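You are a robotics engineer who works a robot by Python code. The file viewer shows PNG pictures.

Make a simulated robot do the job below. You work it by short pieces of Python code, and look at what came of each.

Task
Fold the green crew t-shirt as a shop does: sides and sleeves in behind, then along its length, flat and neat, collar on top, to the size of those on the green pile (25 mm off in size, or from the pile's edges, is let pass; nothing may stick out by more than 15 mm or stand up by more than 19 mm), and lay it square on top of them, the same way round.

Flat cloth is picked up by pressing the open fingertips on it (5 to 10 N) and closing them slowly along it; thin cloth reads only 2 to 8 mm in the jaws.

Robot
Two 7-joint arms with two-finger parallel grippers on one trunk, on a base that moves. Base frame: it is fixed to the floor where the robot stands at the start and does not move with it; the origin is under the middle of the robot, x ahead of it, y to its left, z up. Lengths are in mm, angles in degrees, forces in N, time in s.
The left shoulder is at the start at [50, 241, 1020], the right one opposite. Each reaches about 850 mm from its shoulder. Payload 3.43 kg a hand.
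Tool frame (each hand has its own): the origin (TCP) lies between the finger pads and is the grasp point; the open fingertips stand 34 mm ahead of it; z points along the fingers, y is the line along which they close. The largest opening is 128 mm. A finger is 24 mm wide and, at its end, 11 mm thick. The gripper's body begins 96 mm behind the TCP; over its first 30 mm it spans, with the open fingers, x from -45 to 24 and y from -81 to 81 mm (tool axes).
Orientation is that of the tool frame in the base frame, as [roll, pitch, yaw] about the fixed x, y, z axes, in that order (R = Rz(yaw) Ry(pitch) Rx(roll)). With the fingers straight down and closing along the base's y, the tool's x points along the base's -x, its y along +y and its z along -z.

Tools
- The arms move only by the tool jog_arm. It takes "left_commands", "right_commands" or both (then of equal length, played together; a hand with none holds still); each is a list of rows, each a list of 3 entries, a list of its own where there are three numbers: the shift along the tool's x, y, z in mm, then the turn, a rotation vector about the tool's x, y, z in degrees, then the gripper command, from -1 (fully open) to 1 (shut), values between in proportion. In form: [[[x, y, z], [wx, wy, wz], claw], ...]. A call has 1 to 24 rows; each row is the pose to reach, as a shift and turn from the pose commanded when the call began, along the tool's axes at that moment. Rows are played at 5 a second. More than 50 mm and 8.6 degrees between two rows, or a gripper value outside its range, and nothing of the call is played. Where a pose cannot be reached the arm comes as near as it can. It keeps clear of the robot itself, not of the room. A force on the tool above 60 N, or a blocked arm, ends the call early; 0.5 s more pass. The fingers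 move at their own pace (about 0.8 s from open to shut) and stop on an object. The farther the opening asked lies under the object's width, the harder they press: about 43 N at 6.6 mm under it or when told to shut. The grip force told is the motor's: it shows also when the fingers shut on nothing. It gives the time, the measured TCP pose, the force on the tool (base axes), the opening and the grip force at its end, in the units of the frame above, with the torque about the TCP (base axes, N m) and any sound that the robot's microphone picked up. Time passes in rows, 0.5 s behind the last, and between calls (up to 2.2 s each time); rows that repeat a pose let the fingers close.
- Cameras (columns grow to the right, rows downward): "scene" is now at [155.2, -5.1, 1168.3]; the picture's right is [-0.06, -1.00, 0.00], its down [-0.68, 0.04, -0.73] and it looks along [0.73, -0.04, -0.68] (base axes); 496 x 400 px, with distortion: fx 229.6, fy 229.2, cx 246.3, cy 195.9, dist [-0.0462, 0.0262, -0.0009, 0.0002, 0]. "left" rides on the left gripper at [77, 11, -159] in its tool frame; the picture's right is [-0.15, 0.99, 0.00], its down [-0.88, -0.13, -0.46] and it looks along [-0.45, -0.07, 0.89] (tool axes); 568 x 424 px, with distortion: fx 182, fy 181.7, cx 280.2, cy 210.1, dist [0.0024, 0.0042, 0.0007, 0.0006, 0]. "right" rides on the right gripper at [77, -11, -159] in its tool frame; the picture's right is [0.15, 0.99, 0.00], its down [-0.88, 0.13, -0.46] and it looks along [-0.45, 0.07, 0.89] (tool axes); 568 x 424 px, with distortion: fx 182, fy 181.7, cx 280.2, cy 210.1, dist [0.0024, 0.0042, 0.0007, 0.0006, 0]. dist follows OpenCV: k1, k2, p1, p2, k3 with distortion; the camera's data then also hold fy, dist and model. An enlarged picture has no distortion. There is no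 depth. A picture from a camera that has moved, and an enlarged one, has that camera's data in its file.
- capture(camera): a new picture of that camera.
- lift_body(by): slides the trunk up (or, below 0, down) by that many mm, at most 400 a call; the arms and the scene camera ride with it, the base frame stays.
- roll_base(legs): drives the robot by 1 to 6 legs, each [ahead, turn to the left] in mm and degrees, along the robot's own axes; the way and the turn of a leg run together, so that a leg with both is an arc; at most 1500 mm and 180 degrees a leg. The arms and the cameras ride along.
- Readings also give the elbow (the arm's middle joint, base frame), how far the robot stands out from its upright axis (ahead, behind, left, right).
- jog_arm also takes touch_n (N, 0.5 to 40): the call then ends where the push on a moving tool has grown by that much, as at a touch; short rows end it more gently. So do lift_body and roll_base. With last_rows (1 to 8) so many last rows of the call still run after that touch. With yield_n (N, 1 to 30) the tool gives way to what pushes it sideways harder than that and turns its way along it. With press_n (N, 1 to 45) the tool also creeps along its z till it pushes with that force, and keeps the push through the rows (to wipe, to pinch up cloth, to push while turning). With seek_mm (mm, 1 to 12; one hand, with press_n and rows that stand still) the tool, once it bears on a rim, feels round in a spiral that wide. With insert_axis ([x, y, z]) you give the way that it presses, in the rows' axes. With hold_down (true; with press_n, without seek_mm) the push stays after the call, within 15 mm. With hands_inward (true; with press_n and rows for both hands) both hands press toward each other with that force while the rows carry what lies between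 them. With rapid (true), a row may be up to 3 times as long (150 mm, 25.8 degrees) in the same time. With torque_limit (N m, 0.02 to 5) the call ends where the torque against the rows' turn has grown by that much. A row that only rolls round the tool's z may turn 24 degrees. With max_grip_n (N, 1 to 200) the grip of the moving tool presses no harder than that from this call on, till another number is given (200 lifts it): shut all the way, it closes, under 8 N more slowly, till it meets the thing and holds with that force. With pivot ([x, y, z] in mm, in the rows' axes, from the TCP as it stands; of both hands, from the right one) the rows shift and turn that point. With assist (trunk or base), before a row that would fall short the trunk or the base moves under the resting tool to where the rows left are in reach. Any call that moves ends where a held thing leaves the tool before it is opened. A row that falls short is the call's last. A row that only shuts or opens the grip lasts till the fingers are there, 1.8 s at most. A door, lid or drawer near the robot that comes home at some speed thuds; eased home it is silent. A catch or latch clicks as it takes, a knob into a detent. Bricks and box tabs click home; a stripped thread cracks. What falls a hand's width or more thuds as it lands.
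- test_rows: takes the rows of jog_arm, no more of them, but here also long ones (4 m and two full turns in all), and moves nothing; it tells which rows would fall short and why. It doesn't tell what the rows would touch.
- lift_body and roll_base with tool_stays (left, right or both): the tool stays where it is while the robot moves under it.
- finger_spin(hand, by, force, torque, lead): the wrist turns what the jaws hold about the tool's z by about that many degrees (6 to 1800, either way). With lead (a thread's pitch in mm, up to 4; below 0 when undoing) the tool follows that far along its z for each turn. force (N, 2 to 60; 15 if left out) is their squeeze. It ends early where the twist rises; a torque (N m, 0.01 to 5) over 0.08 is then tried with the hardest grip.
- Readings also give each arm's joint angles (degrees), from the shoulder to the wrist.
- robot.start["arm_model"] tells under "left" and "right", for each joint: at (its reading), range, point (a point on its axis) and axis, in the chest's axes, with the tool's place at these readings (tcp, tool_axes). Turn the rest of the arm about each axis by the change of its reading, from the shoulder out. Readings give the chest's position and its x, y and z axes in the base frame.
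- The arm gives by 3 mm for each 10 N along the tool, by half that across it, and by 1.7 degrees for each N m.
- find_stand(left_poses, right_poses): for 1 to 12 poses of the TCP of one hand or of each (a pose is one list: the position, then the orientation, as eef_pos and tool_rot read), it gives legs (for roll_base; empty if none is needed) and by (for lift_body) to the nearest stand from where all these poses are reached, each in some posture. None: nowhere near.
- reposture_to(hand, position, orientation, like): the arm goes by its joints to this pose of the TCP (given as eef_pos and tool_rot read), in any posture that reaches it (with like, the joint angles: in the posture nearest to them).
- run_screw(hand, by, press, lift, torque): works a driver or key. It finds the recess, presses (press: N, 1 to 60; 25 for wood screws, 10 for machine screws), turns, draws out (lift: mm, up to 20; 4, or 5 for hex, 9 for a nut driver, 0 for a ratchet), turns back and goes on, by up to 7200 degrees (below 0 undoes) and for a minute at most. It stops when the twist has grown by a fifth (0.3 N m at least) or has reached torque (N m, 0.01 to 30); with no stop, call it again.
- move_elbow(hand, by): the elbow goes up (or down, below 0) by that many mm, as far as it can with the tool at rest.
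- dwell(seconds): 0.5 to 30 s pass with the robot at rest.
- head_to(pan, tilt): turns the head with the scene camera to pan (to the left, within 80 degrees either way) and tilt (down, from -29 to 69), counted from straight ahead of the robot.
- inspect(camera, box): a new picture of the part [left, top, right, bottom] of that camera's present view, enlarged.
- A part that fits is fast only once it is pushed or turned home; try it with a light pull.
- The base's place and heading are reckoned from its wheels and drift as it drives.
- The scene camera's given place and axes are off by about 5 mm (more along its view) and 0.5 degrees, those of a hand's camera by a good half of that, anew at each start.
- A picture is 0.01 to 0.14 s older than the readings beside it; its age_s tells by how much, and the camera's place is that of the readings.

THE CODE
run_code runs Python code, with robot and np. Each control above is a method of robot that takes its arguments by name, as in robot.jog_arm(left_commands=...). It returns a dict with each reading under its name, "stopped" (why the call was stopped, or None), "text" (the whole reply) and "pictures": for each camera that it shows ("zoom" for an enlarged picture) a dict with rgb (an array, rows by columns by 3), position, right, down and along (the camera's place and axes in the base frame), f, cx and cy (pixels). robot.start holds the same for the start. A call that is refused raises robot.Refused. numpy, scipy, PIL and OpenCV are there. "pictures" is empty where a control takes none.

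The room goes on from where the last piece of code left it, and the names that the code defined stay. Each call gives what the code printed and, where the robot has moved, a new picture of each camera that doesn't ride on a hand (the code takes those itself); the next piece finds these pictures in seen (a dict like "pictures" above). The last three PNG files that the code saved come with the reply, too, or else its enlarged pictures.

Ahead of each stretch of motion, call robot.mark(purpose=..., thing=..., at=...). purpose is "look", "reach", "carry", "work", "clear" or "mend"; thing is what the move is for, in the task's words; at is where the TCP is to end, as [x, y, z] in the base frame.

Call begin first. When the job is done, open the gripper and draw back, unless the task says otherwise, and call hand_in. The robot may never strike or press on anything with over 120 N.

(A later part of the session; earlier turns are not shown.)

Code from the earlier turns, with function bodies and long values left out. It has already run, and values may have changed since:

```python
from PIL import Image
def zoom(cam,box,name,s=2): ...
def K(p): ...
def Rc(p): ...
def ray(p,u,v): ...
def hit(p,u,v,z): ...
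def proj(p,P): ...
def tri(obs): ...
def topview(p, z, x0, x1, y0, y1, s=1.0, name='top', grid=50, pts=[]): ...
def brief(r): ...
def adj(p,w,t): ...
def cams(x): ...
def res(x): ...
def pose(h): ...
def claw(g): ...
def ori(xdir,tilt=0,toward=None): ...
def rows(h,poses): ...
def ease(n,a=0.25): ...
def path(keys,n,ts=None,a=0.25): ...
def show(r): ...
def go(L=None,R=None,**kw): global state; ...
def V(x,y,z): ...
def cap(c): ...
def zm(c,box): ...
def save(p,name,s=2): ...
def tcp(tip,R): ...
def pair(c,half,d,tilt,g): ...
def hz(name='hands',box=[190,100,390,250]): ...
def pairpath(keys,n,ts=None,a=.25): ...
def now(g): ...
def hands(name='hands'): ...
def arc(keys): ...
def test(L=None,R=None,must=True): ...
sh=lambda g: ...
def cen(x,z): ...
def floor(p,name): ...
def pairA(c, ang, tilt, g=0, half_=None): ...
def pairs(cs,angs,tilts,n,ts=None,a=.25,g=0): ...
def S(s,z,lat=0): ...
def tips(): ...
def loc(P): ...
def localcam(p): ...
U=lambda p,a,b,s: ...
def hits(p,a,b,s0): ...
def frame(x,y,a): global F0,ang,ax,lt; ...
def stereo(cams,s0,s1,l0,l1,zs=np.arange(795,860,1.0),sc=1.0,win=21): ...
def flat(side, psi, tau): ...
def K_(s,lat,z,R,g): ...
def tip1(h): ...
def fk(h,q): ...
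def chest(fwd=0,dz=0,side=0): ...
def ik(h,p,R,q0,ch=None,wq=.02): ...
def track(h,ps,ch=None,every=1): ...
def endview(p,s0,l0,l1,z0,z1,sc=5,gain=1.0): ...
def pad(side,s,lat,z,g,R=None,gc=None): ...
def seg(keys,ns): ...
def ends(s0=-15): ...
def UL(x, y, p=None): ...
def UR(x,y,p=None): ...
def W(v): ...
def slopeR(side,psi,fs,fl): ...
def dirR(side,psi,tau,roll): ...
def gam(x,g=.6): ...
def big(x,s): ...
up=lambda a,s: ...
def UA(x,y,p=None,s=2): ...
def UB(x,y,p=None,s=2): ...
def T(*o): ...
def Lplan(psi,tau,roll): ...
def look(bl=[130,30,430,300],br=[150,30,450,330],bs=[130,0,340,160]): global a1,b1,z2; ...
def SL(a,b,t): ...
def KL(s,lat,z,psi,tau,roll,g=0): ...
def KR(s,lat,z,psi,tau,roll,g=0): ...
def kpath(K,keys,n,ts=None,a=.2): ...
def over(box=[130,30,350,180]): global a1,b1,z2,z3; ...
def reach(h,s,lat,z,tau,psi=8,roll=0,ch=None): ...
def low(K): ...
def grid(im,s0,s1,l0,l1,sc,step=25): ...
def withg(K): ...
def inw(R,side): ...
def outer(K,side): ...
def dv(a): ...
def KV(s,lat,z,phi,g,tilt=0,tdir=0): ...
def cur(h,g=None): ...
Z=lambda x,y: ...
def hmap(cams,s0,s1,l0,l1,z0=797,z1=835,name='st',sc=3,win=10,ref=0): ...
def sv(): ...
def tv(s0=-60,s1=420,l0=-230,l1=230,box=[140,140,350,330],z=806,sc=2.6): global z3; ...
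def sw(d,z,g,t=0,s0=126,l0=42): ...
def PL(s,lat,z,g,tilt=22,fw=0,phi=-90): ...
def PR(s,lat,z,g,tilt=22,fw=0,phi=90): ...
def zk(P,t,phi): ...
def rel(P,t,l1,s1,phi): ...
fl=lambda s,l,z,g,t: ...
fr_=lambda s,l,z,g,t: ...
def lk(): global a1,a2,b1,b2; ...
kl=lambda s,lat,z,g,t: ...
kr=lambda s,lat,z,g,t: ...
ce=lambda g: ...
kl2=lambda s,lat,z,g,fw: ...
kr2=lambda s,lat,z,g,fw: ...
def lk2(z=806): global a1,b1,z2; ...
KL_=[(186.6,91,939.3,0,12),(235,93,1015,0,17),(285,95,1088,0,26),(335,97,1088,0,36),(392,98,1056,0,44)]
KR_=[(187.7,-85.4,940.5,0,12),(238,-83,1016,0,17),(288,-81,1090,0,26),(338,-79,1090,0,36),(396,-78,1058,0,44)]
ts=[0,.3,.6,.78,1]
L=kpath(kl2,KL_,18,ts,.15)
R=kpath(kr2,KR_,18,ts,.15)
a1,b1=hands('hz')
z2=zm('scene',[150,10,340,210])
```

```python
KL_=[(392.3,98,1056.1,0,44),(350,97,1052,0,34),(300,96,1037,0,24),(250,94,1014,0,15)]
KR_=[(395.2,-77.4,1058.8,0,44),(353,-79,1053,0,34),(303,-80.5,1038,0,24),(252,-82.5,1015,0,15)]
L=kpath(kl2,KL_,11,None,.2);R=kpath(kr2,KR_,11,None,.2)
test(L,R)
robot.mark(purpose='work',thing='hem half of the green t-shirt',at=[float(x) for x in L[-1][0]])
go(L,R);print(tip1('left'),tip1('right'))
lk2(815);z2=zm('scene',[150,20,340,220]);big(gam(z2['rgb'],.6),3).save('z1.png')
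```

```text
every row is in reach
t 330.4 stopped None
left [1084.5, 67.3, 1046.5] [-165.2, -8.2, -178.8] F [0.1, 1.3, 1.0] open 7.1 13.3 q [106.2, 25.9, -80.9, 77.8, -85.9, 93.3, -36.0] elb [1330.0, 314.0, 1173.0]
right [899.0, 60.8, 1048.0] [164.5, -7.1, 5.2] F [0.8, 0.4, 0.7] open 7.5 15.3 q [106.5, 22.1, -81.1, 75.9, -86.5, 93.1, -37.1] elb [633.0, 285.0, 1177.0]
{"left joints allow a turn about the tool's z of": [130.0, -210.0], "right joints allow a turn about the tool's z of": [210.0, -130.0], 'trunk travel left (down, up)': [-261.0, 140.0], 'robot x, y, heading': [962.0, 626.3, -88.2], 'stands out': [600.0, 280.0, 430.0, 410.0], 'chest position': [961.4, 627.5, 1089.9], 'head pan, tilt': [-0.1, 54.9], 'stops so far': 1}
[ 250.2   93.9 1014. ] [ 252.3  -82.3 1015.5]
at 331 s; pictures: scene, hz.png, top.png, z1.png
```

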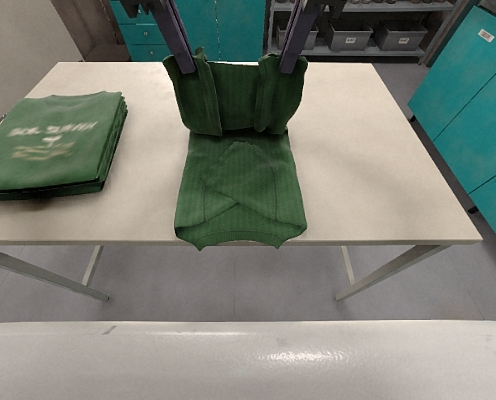

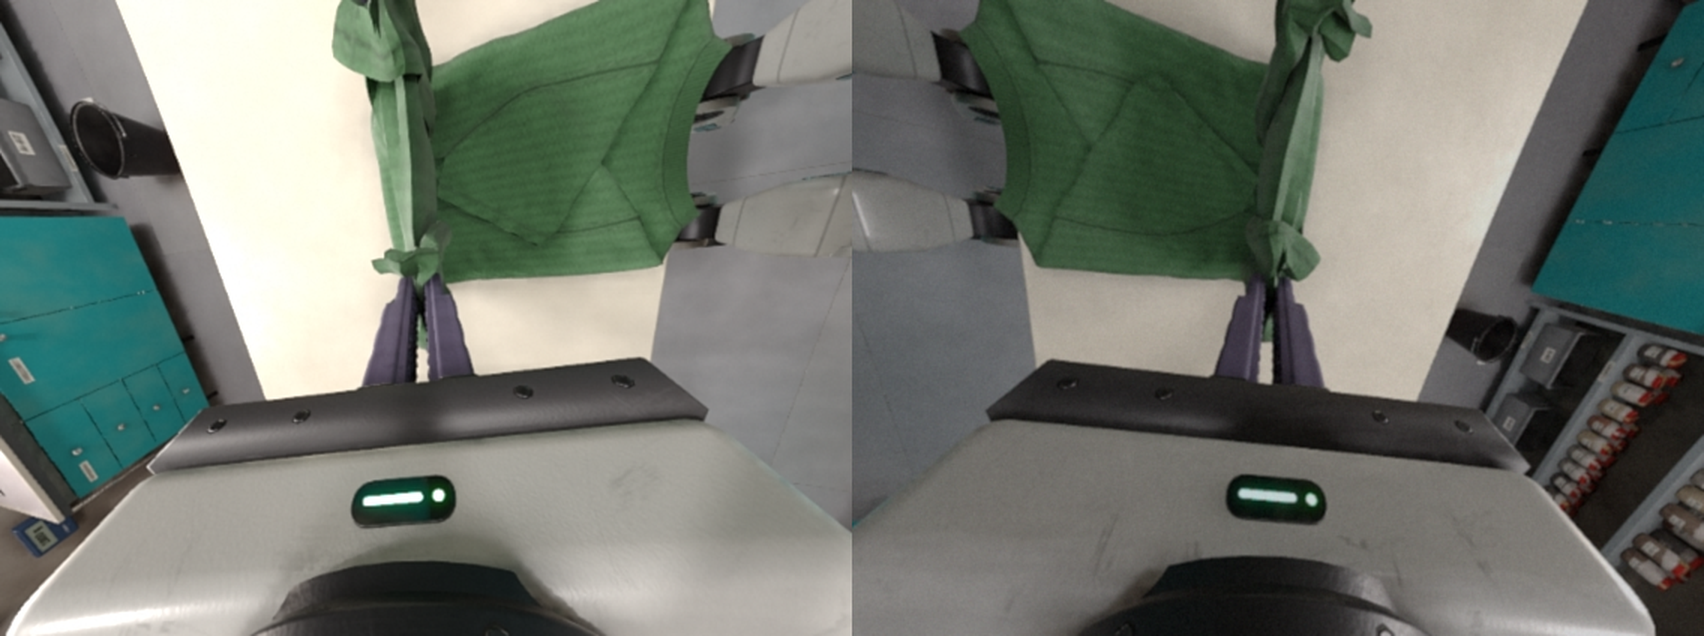

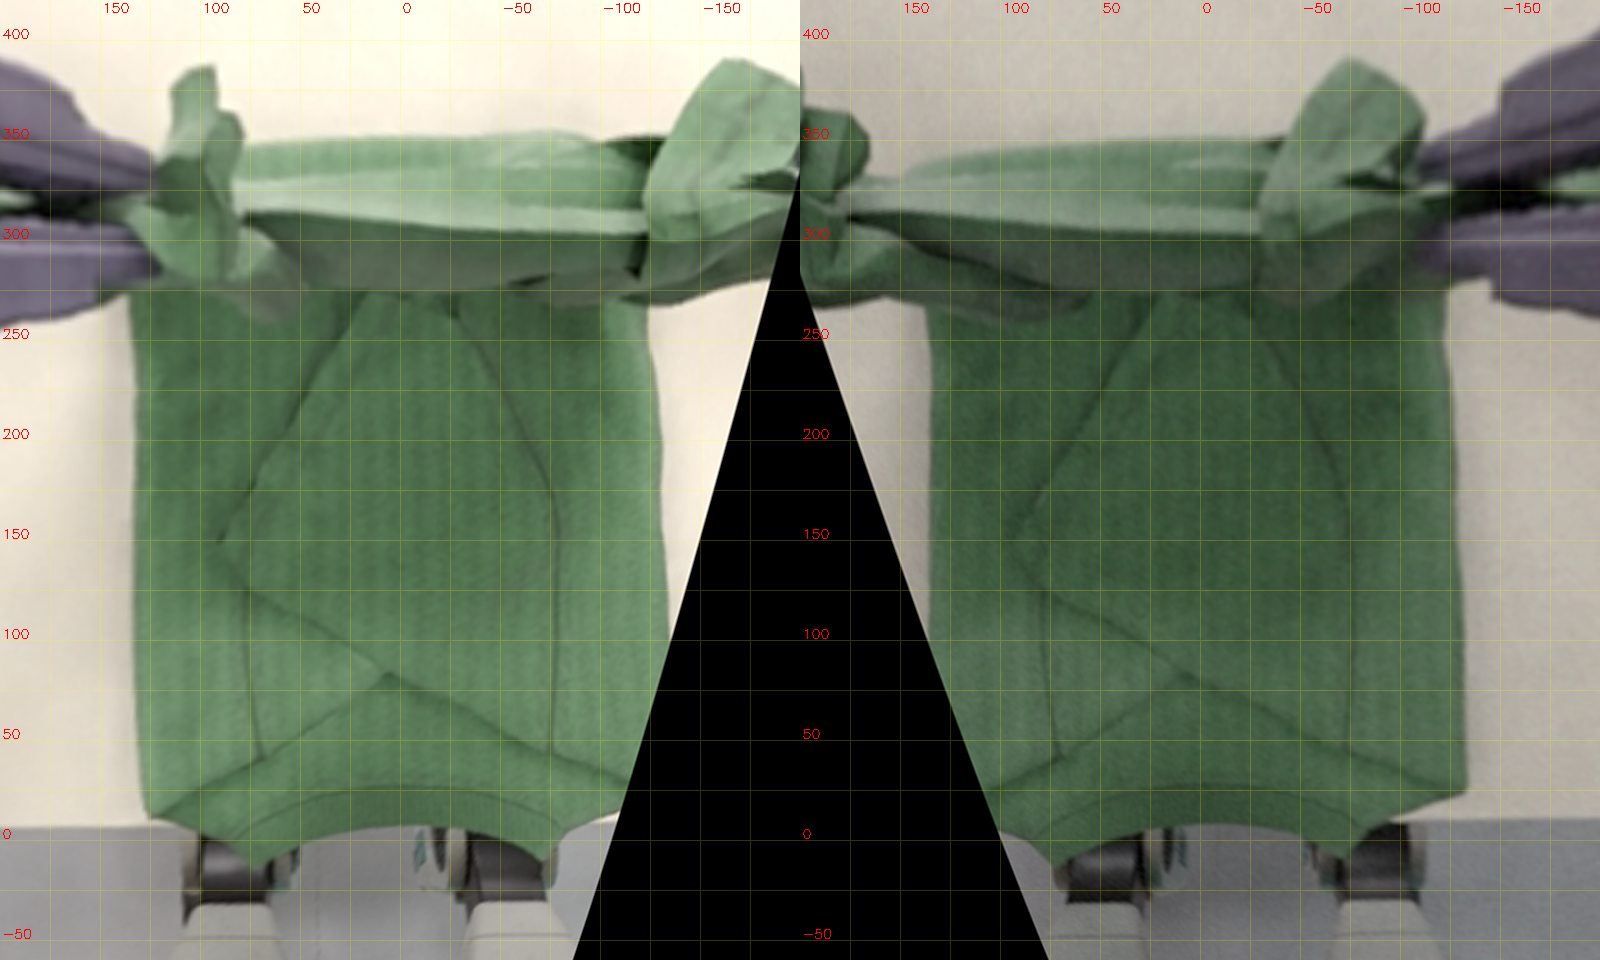

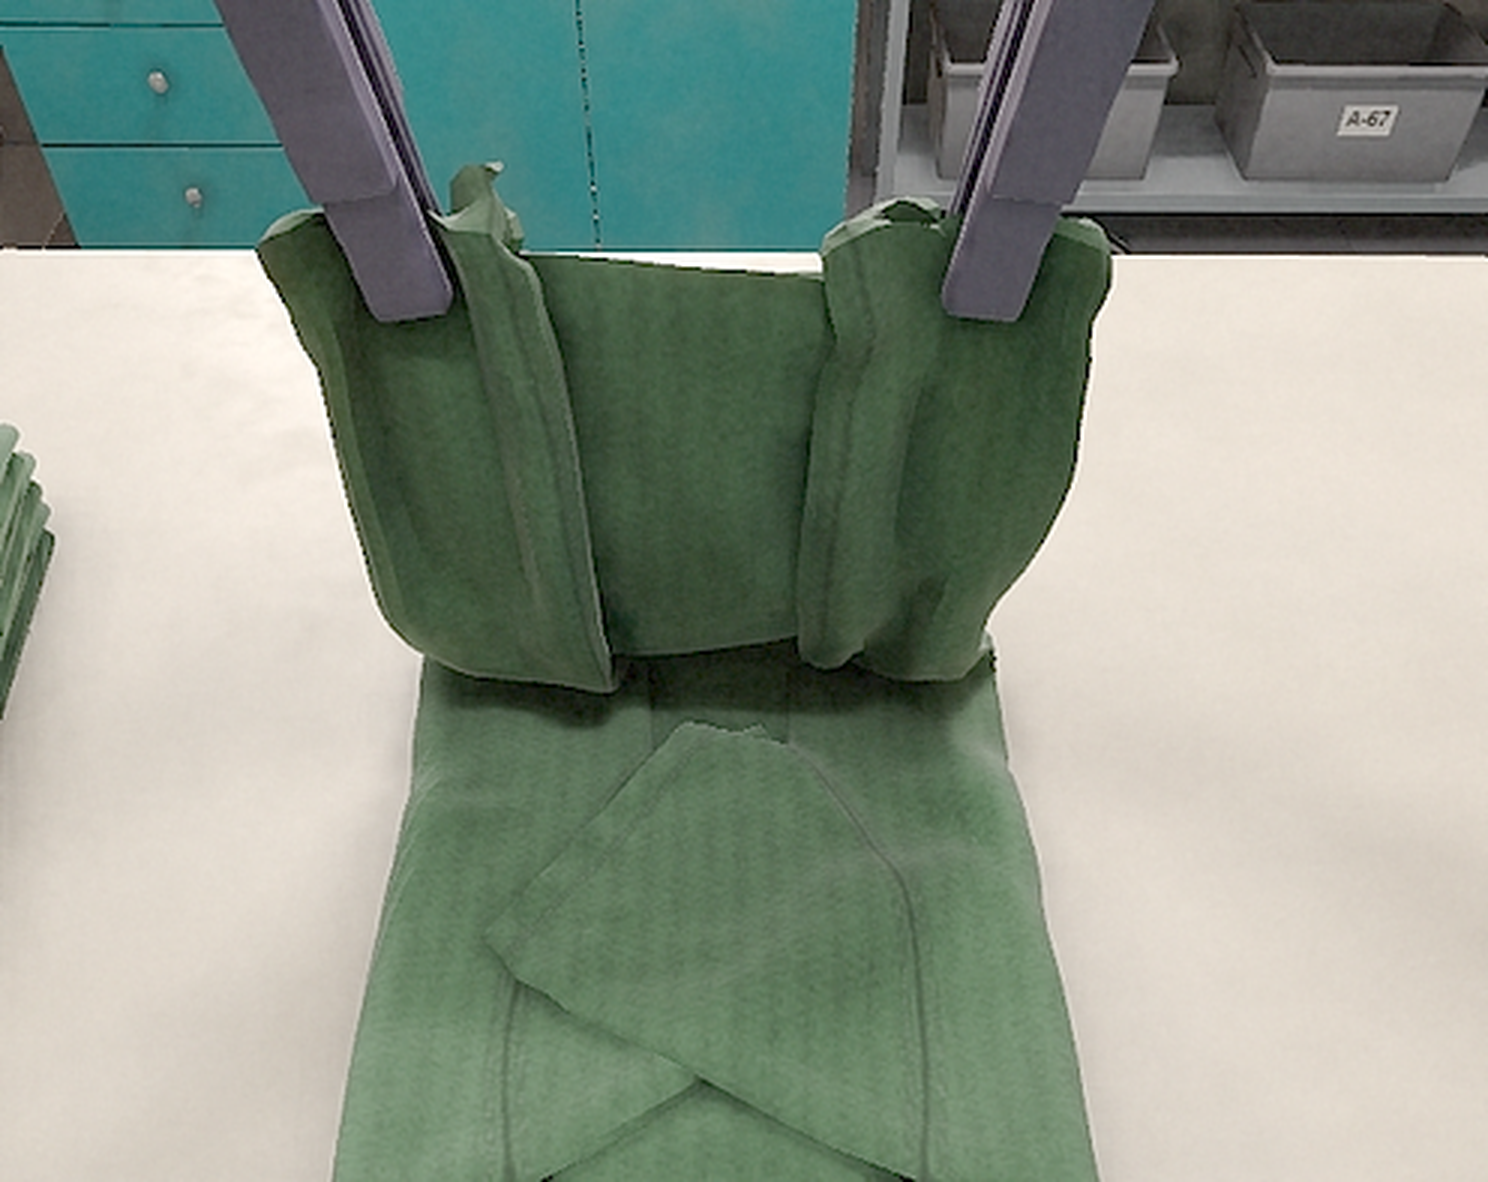

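```python
KL_=[(250.2,93.9,1014,0,15),(203,92,997,0,10),(155,90.5,958,0,5)]
KR_=[(252.3,-82.3,1015.5,0,15),(205,-84.5,998,0,10),(156,-86.5,959,0,5)]
L=kpath(kl2,KL_,9,None,.2);R=kpath(kr2,KR_,9,None,.2)
test(L,R)
robot.mark(purpose='work',thing='hem half of the green t-shirt',at=[float(x) for x in L[-1][0]])
go(L,R);print(tip1('left'),tip1('right'))
lk2(818);z2=zm('scene',[150,60,340,260]);big(gam(z2['rgb'],.6),3).save('z1.png')
a1=zm('left',[150,0,330,230]);b1=zm('right',[240,0,420,230])
zz=hmap([a1,b1],190,380,-160,170,797,870,'hz',sc=2.6)
```

```text
every row is in reach
t 333.1 stopped None
left [1079.1, 157.2, 991.8] [-175.2, -8.2, -177.2] F [-1.3, 1.5, 1.3] open 7.1 12.5 q [102.5, 32.7, -82.0, 95.8, -78.8, 94.0, -23.5] elb [1363.0, 326.0, 1151.0]
right [893.0, 151.5, 992.8] [174.9, -7.9, 4.2] F [-1.7, 0.3, 0.7] open 7.5 15.1 q [101.4, 29.4, -80.4, 94.2, -79.8, 94.9, -25.1] elb [596.0, 292.0, 1148.0]
{"left joints allow a turn about the tool's z of": [150.0, -200.0], "right joints allow a turn about the tool's z of": [200.0, -140.0], 'trunk travel left (down, up)': [-261.0, 140.0], 'robot x, y, heading': [962.0, 626.3, -88.2], 'stands out': [530.0, 280.0, 460.0, 440.0], 'chest position': [961.3, 627.6, 1089.4], 'head pan, tilt': [-0.1, 54.9], 'stops so far': 1}
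[154.5  90.7 958.3] [155.5 -86.  959.3]
at 333 s; pictures: scene, top.png, z1.png, hz.png
```

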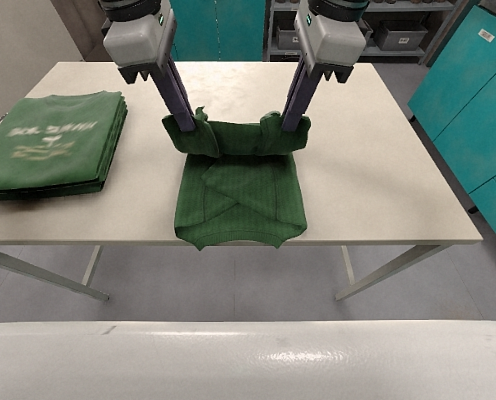

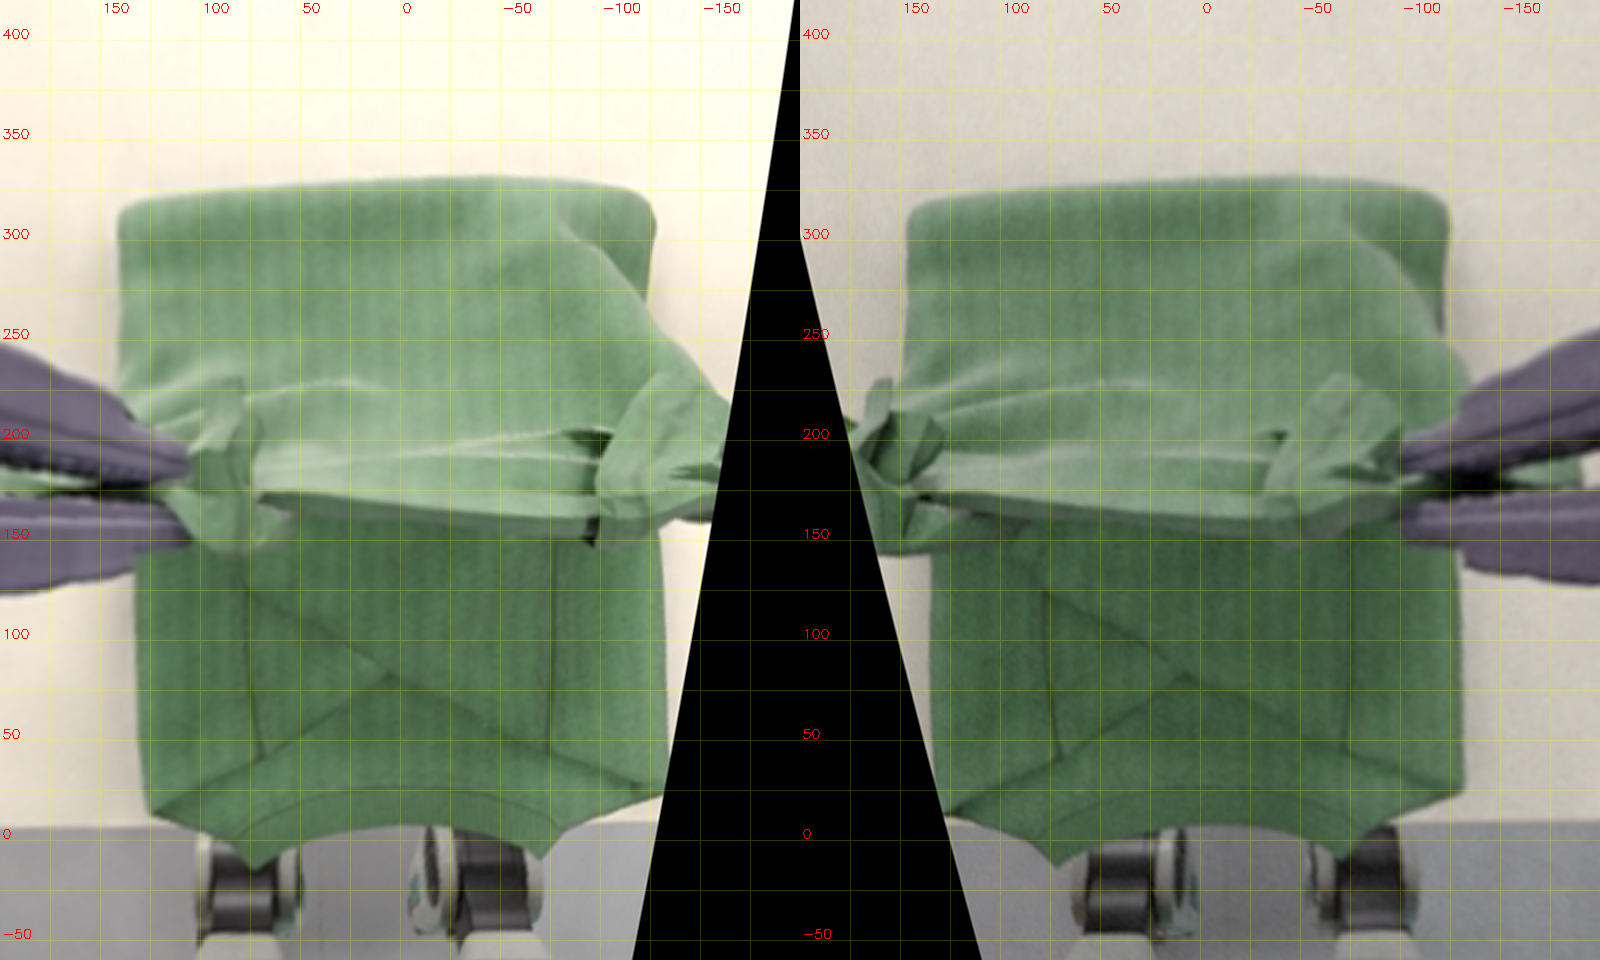

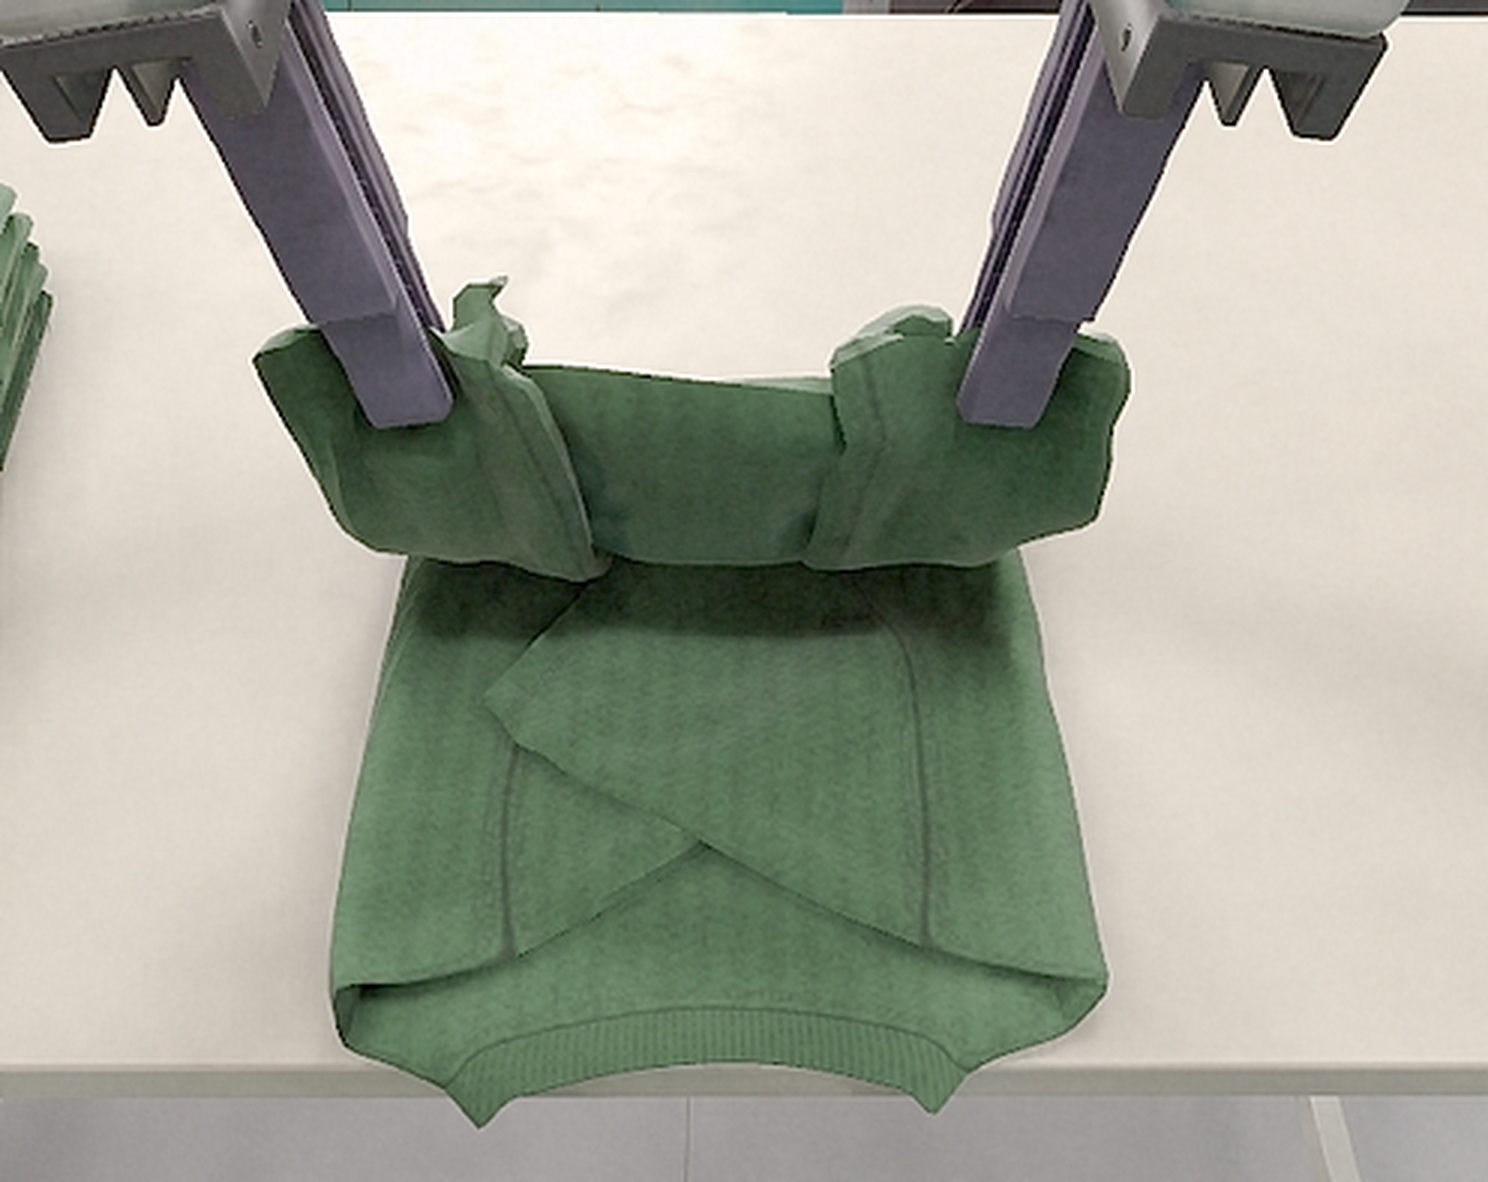

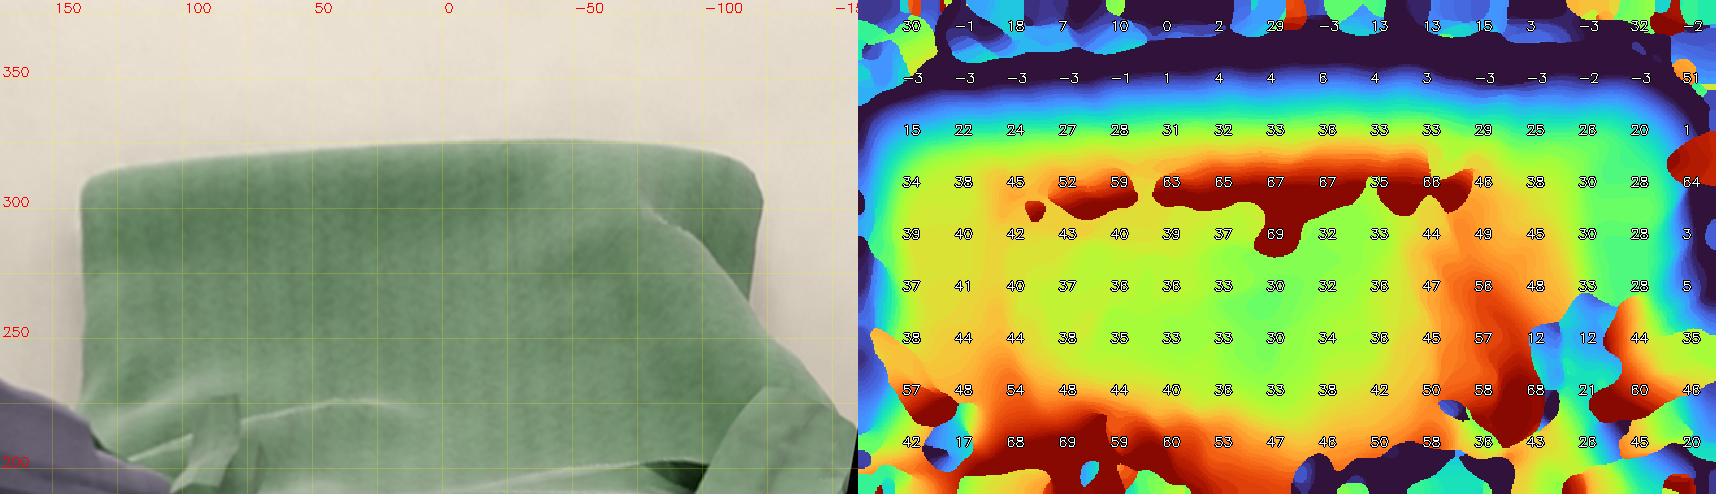

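```python
KL_=[(154.5,90.7,958.3,0,5),(124,90,903,0,8),(101,89.5,862,0,12),(89,89,838,0,15)]
KR_=[(155.5,-86,959.3,0,5),(123,-87.5,904,0,8),(98,-88.5,862,0,12),(85,-89,838,0,15)]
L=kpath(kl2,KL_,11,[0,.42,.75,1],.25);R=kpath(kr2,KR_,11,[0,.42,.75,1],.25)
test(L,R)
robot.mark(purpose='work',thing='hem half of the green t-shirt',at=[float(x) for x in L[-1][0]])
go(L,R);print(tip1('left'),tip1('right'))
a1,b1=hands('top');z2=zm('scene',[150,100,330,260]);big(gam(z2['rgb'],.6),3).save('z1.png')
a1=zm('left',[60,0,330,260]);b1=zm('right',[240,0,510,260])
zz=hmap([a1,b1],90,370,-160,170,797,870,'hz',sc=2.6)
```

```text
every row is in reach
t 336.0 stopped None
left [1075.1, 228.2, 870.3] [-165.3, -8.2, -178.7] F [0.1, 2.3, 3.1] open 7.1 12.6 q [91.6, 41.4, -90.2, 126.1, -102.5, 80.6, -3.6] elb [1401.0, 346.0, 1096.0]
right [888.2, 227.2, 870.2] [164.9, -7.4, 5.6] F [1.2, 0.0, 1.0] open 7.5 14.3 q [91.7, 38.4, -90.3, 125.9, -102.8, 81.0, -4.1] elb [553.0, 309.0, 1097.0]
{"left joints allow a turn about the tool's z of": [170.0, -180.0], "right joints allow a turn about the tool's z of": [180.0, -170.0], 'trunk travel left (down, up)': [-261.0, 140.0], 'robot x, y, heading': [962.0, 626.3, -88.2], 'stands out': [440.0, 280.0, 490.0, 480.0], 'chest position': [961.3, 627.6, 1088.9], 'head pan, tilt': [-0.1, 54.9], 'stops so far': 1}
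[ 89.1  88.5 837.7] [ 85.4 -88.8 837.6]
at 336 s; pictures: scene, top.png, z1.png, hz.png
```

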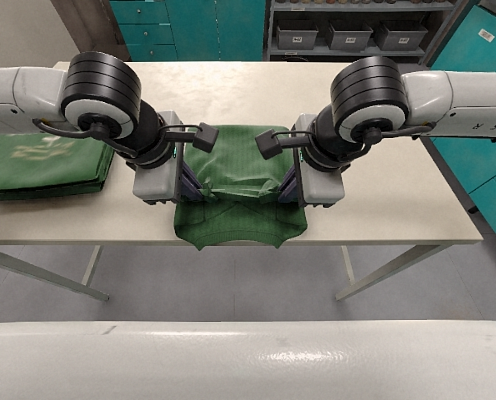

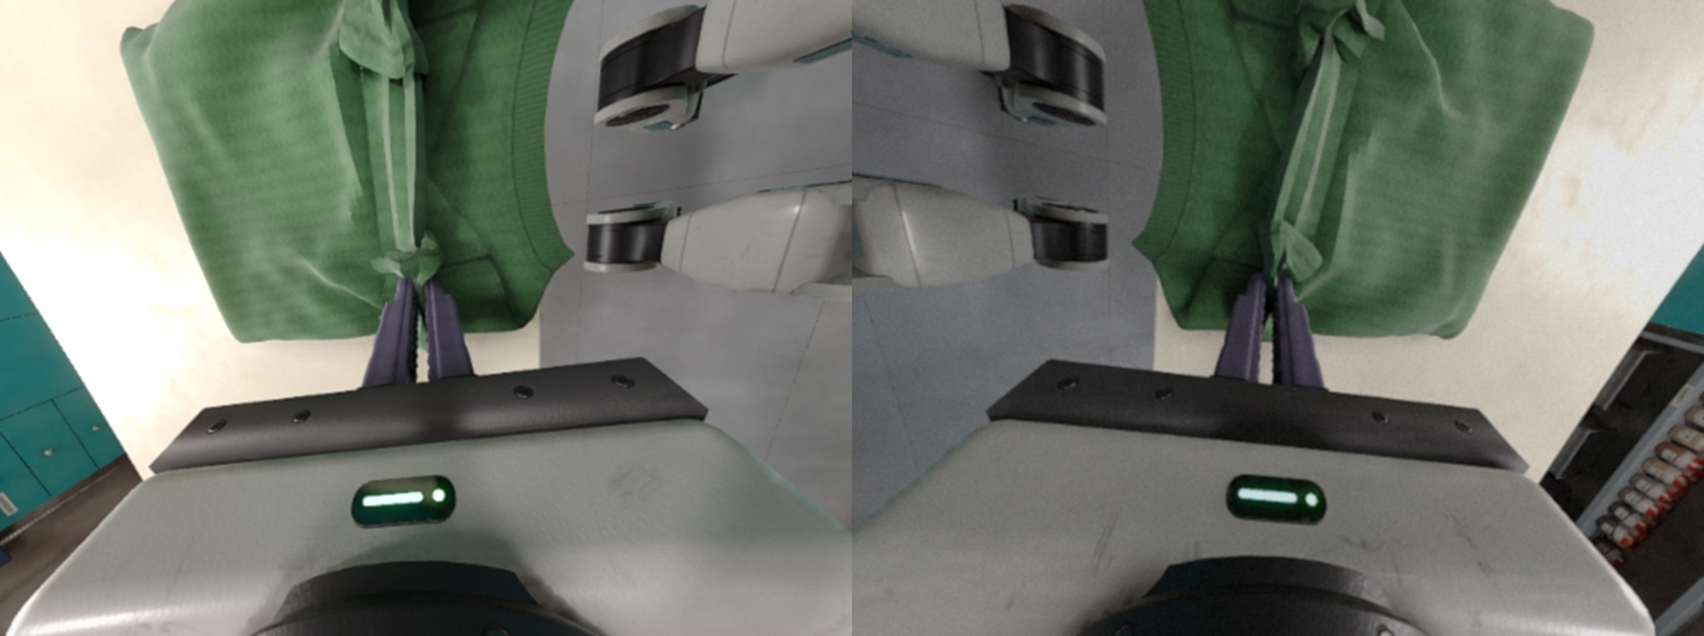

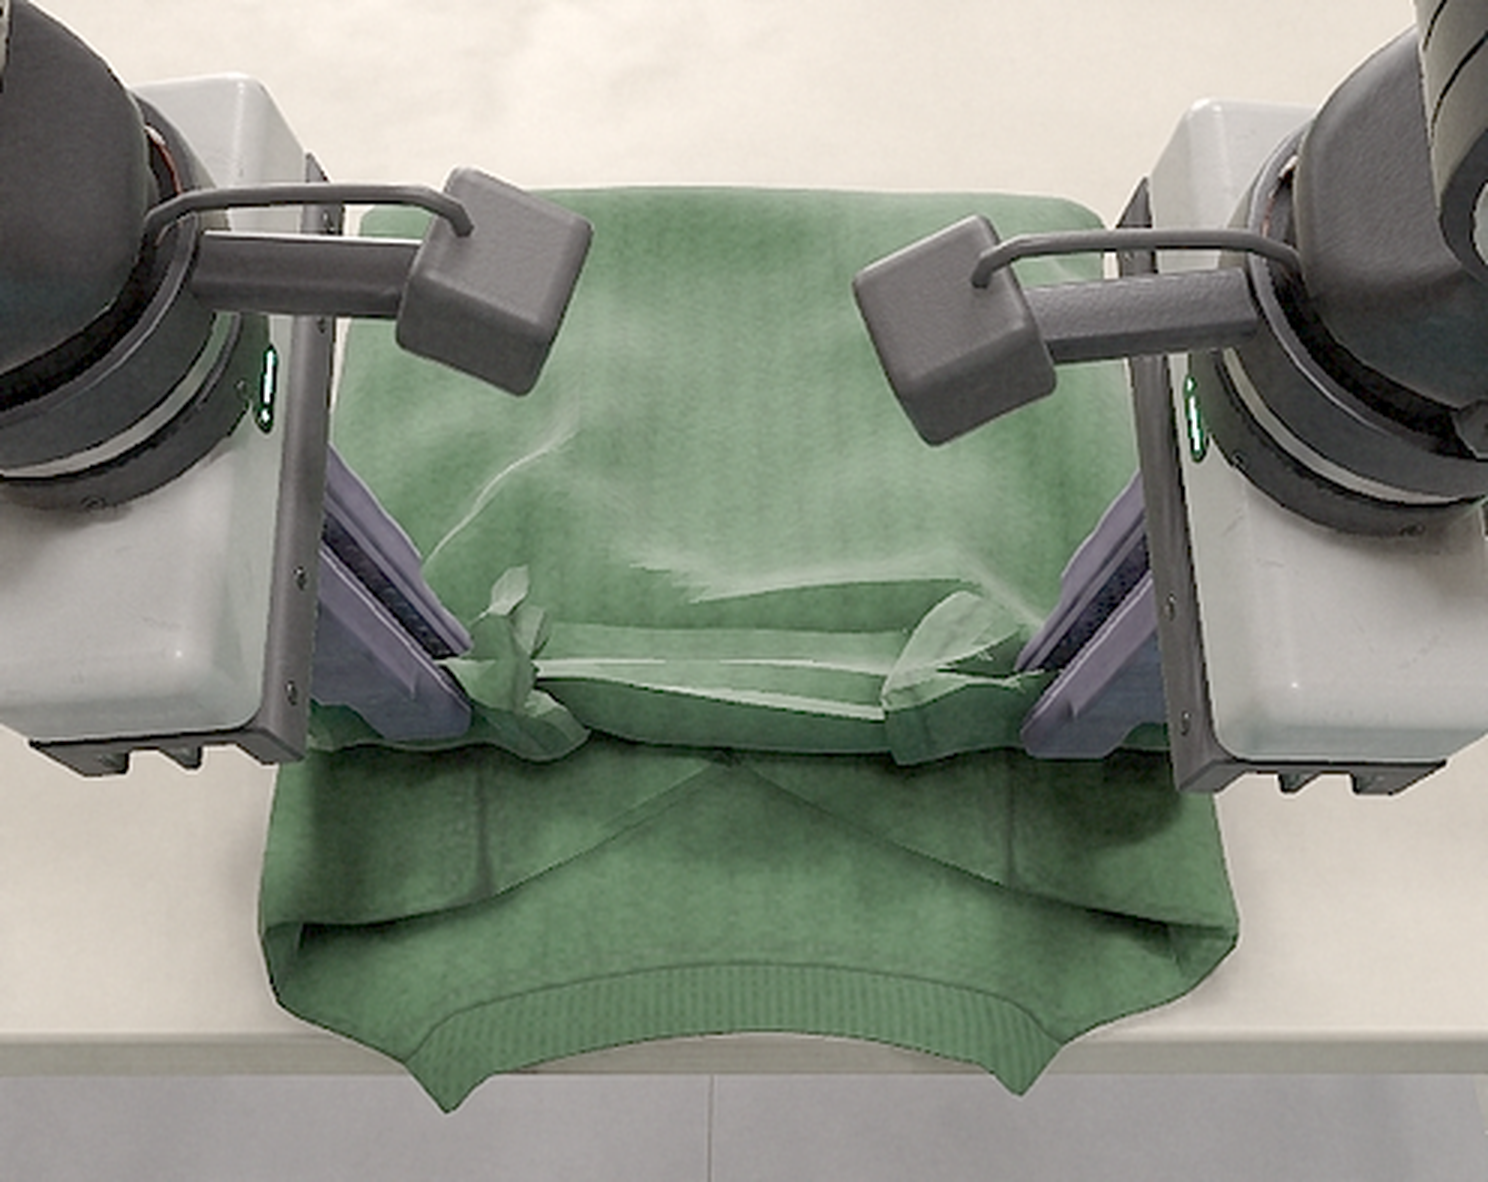

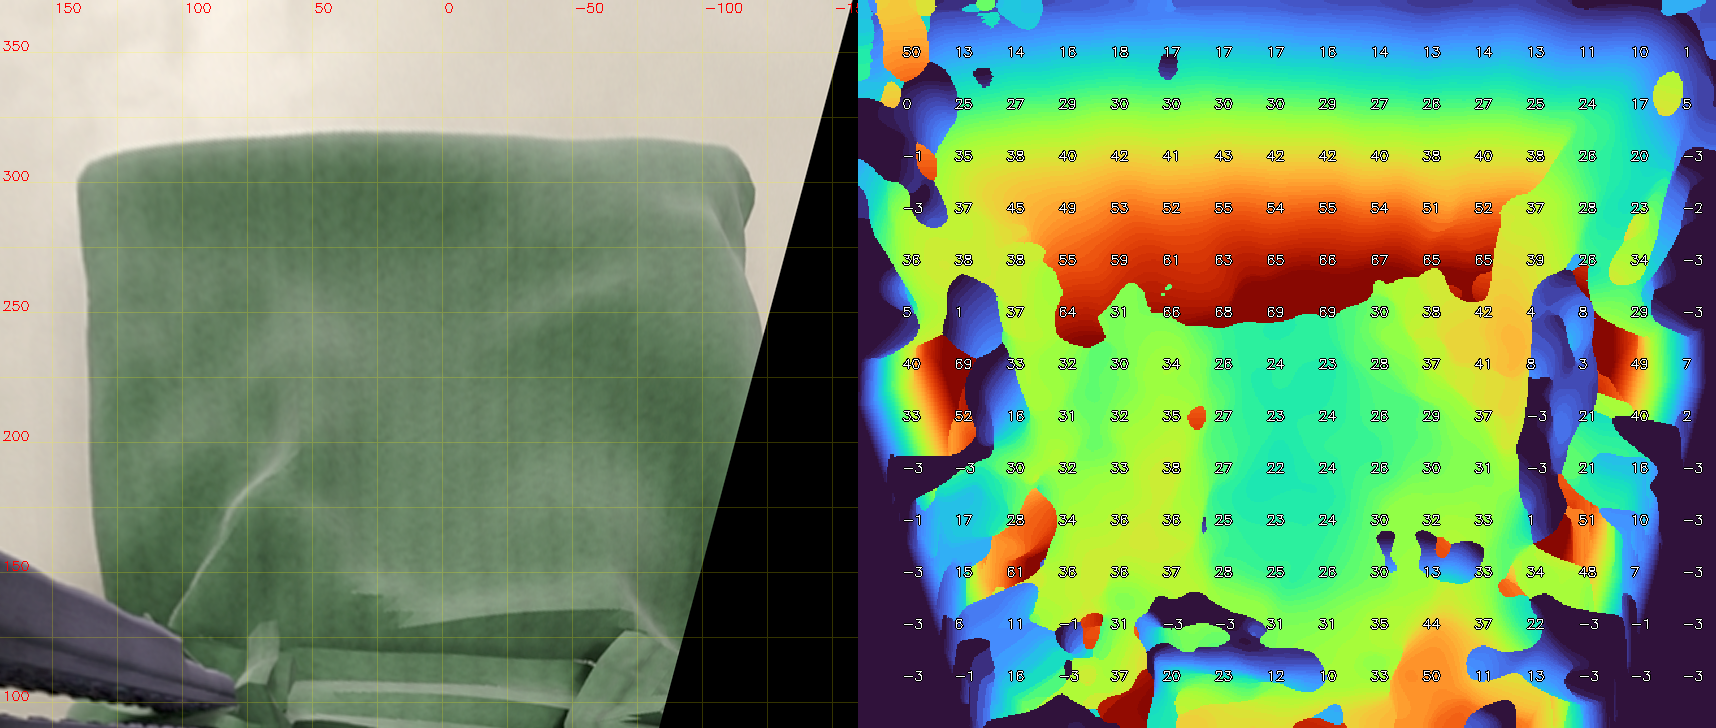

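```python
KL_=[(89.1,88.5,837.7,10,15),(85,88.5,837,26,12),(50,88.5,833,26,5),(8,88.5,830.5,26,0),(-22,88.5,833,26,0),(-42,90,850,26,0)]
KR_=[(85.4,-88.8,837.6,10,15),(82,-88.8,837,26,12),(50,-88.8,833,26,5),(10,-88.8,830.5,26,0),(-20,-88.8,833,26,0),(-42,-90,850,26,0)]
ts=[0,.15,.4,.66,.85,1]
L=kpath(kl2,KL_,17,ts,.1);R=kpath(kr2,KR_,17,ts,.1)
L=[(p,r,26) for p,r,g in L];R=[(p,r,26) for p,r,g in R]
test(L,R)
robot.mark(purpose='clear',thing='hem of the green t-shirt',at=[float(x) for x in L[-1][0]])
go(L,R);print(tip1('left'),tip1('right'))
a1,b1=hands('top');z2=zm('scene',[150,100,330,270]);big(gam(z2['rgb'],.6),3).save('z1.png')
a1=zm('left',[20,0,330,260]);b1=zm('right',[240,0,550,260])
zz=hmap([a1,b1],-40,250,-160,170,797,870,'hz',sc=2.6)
```

```text
every row is in reach
t 340.4 stopped None
left [1073.8, 350.6, 883.4] [179.9, -8.2, -176.5] F [-0.7, 0.7, -0.5] open 26.2 0.0 q [93.2, 42.8, -86.2, 138.5, -84.9, 84.1, 7.5] elb [1408.0, 351.0, 1103.0]
right [884.5, 345.5, 883.1] [179.4, -7.7, 3.2] F [-0.1, 1.2, -0.2] open 26.4 0.1 q [92.9, 38.0, -86.0, 137.0, -85.8, 84.8, 7.9] elb [555.0, 308.0, 1103.0]
{"left joints allow a turn about the tool's z of": [180.0, -160.0], "right joints allow a turn about the tool's z of": [160.0, -180.0], 'trunk travel left (down, up)': [-261.0, 140.0], 'robot x, y, heading': [962.0, 626.3, -88.2], 'stands out': [370.0, 280.0, 500.0, 480.0], 'chest position': [961.3, 627.6, 1088.5], 'head pan, tilt': [-0.1, 54.9], 'stops so far': 1}
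[-41.8  90.  849.7] [-41.2 -90.  849.4]
at 340 s; pictures: scene, top.png, z1.png, hz.png
```

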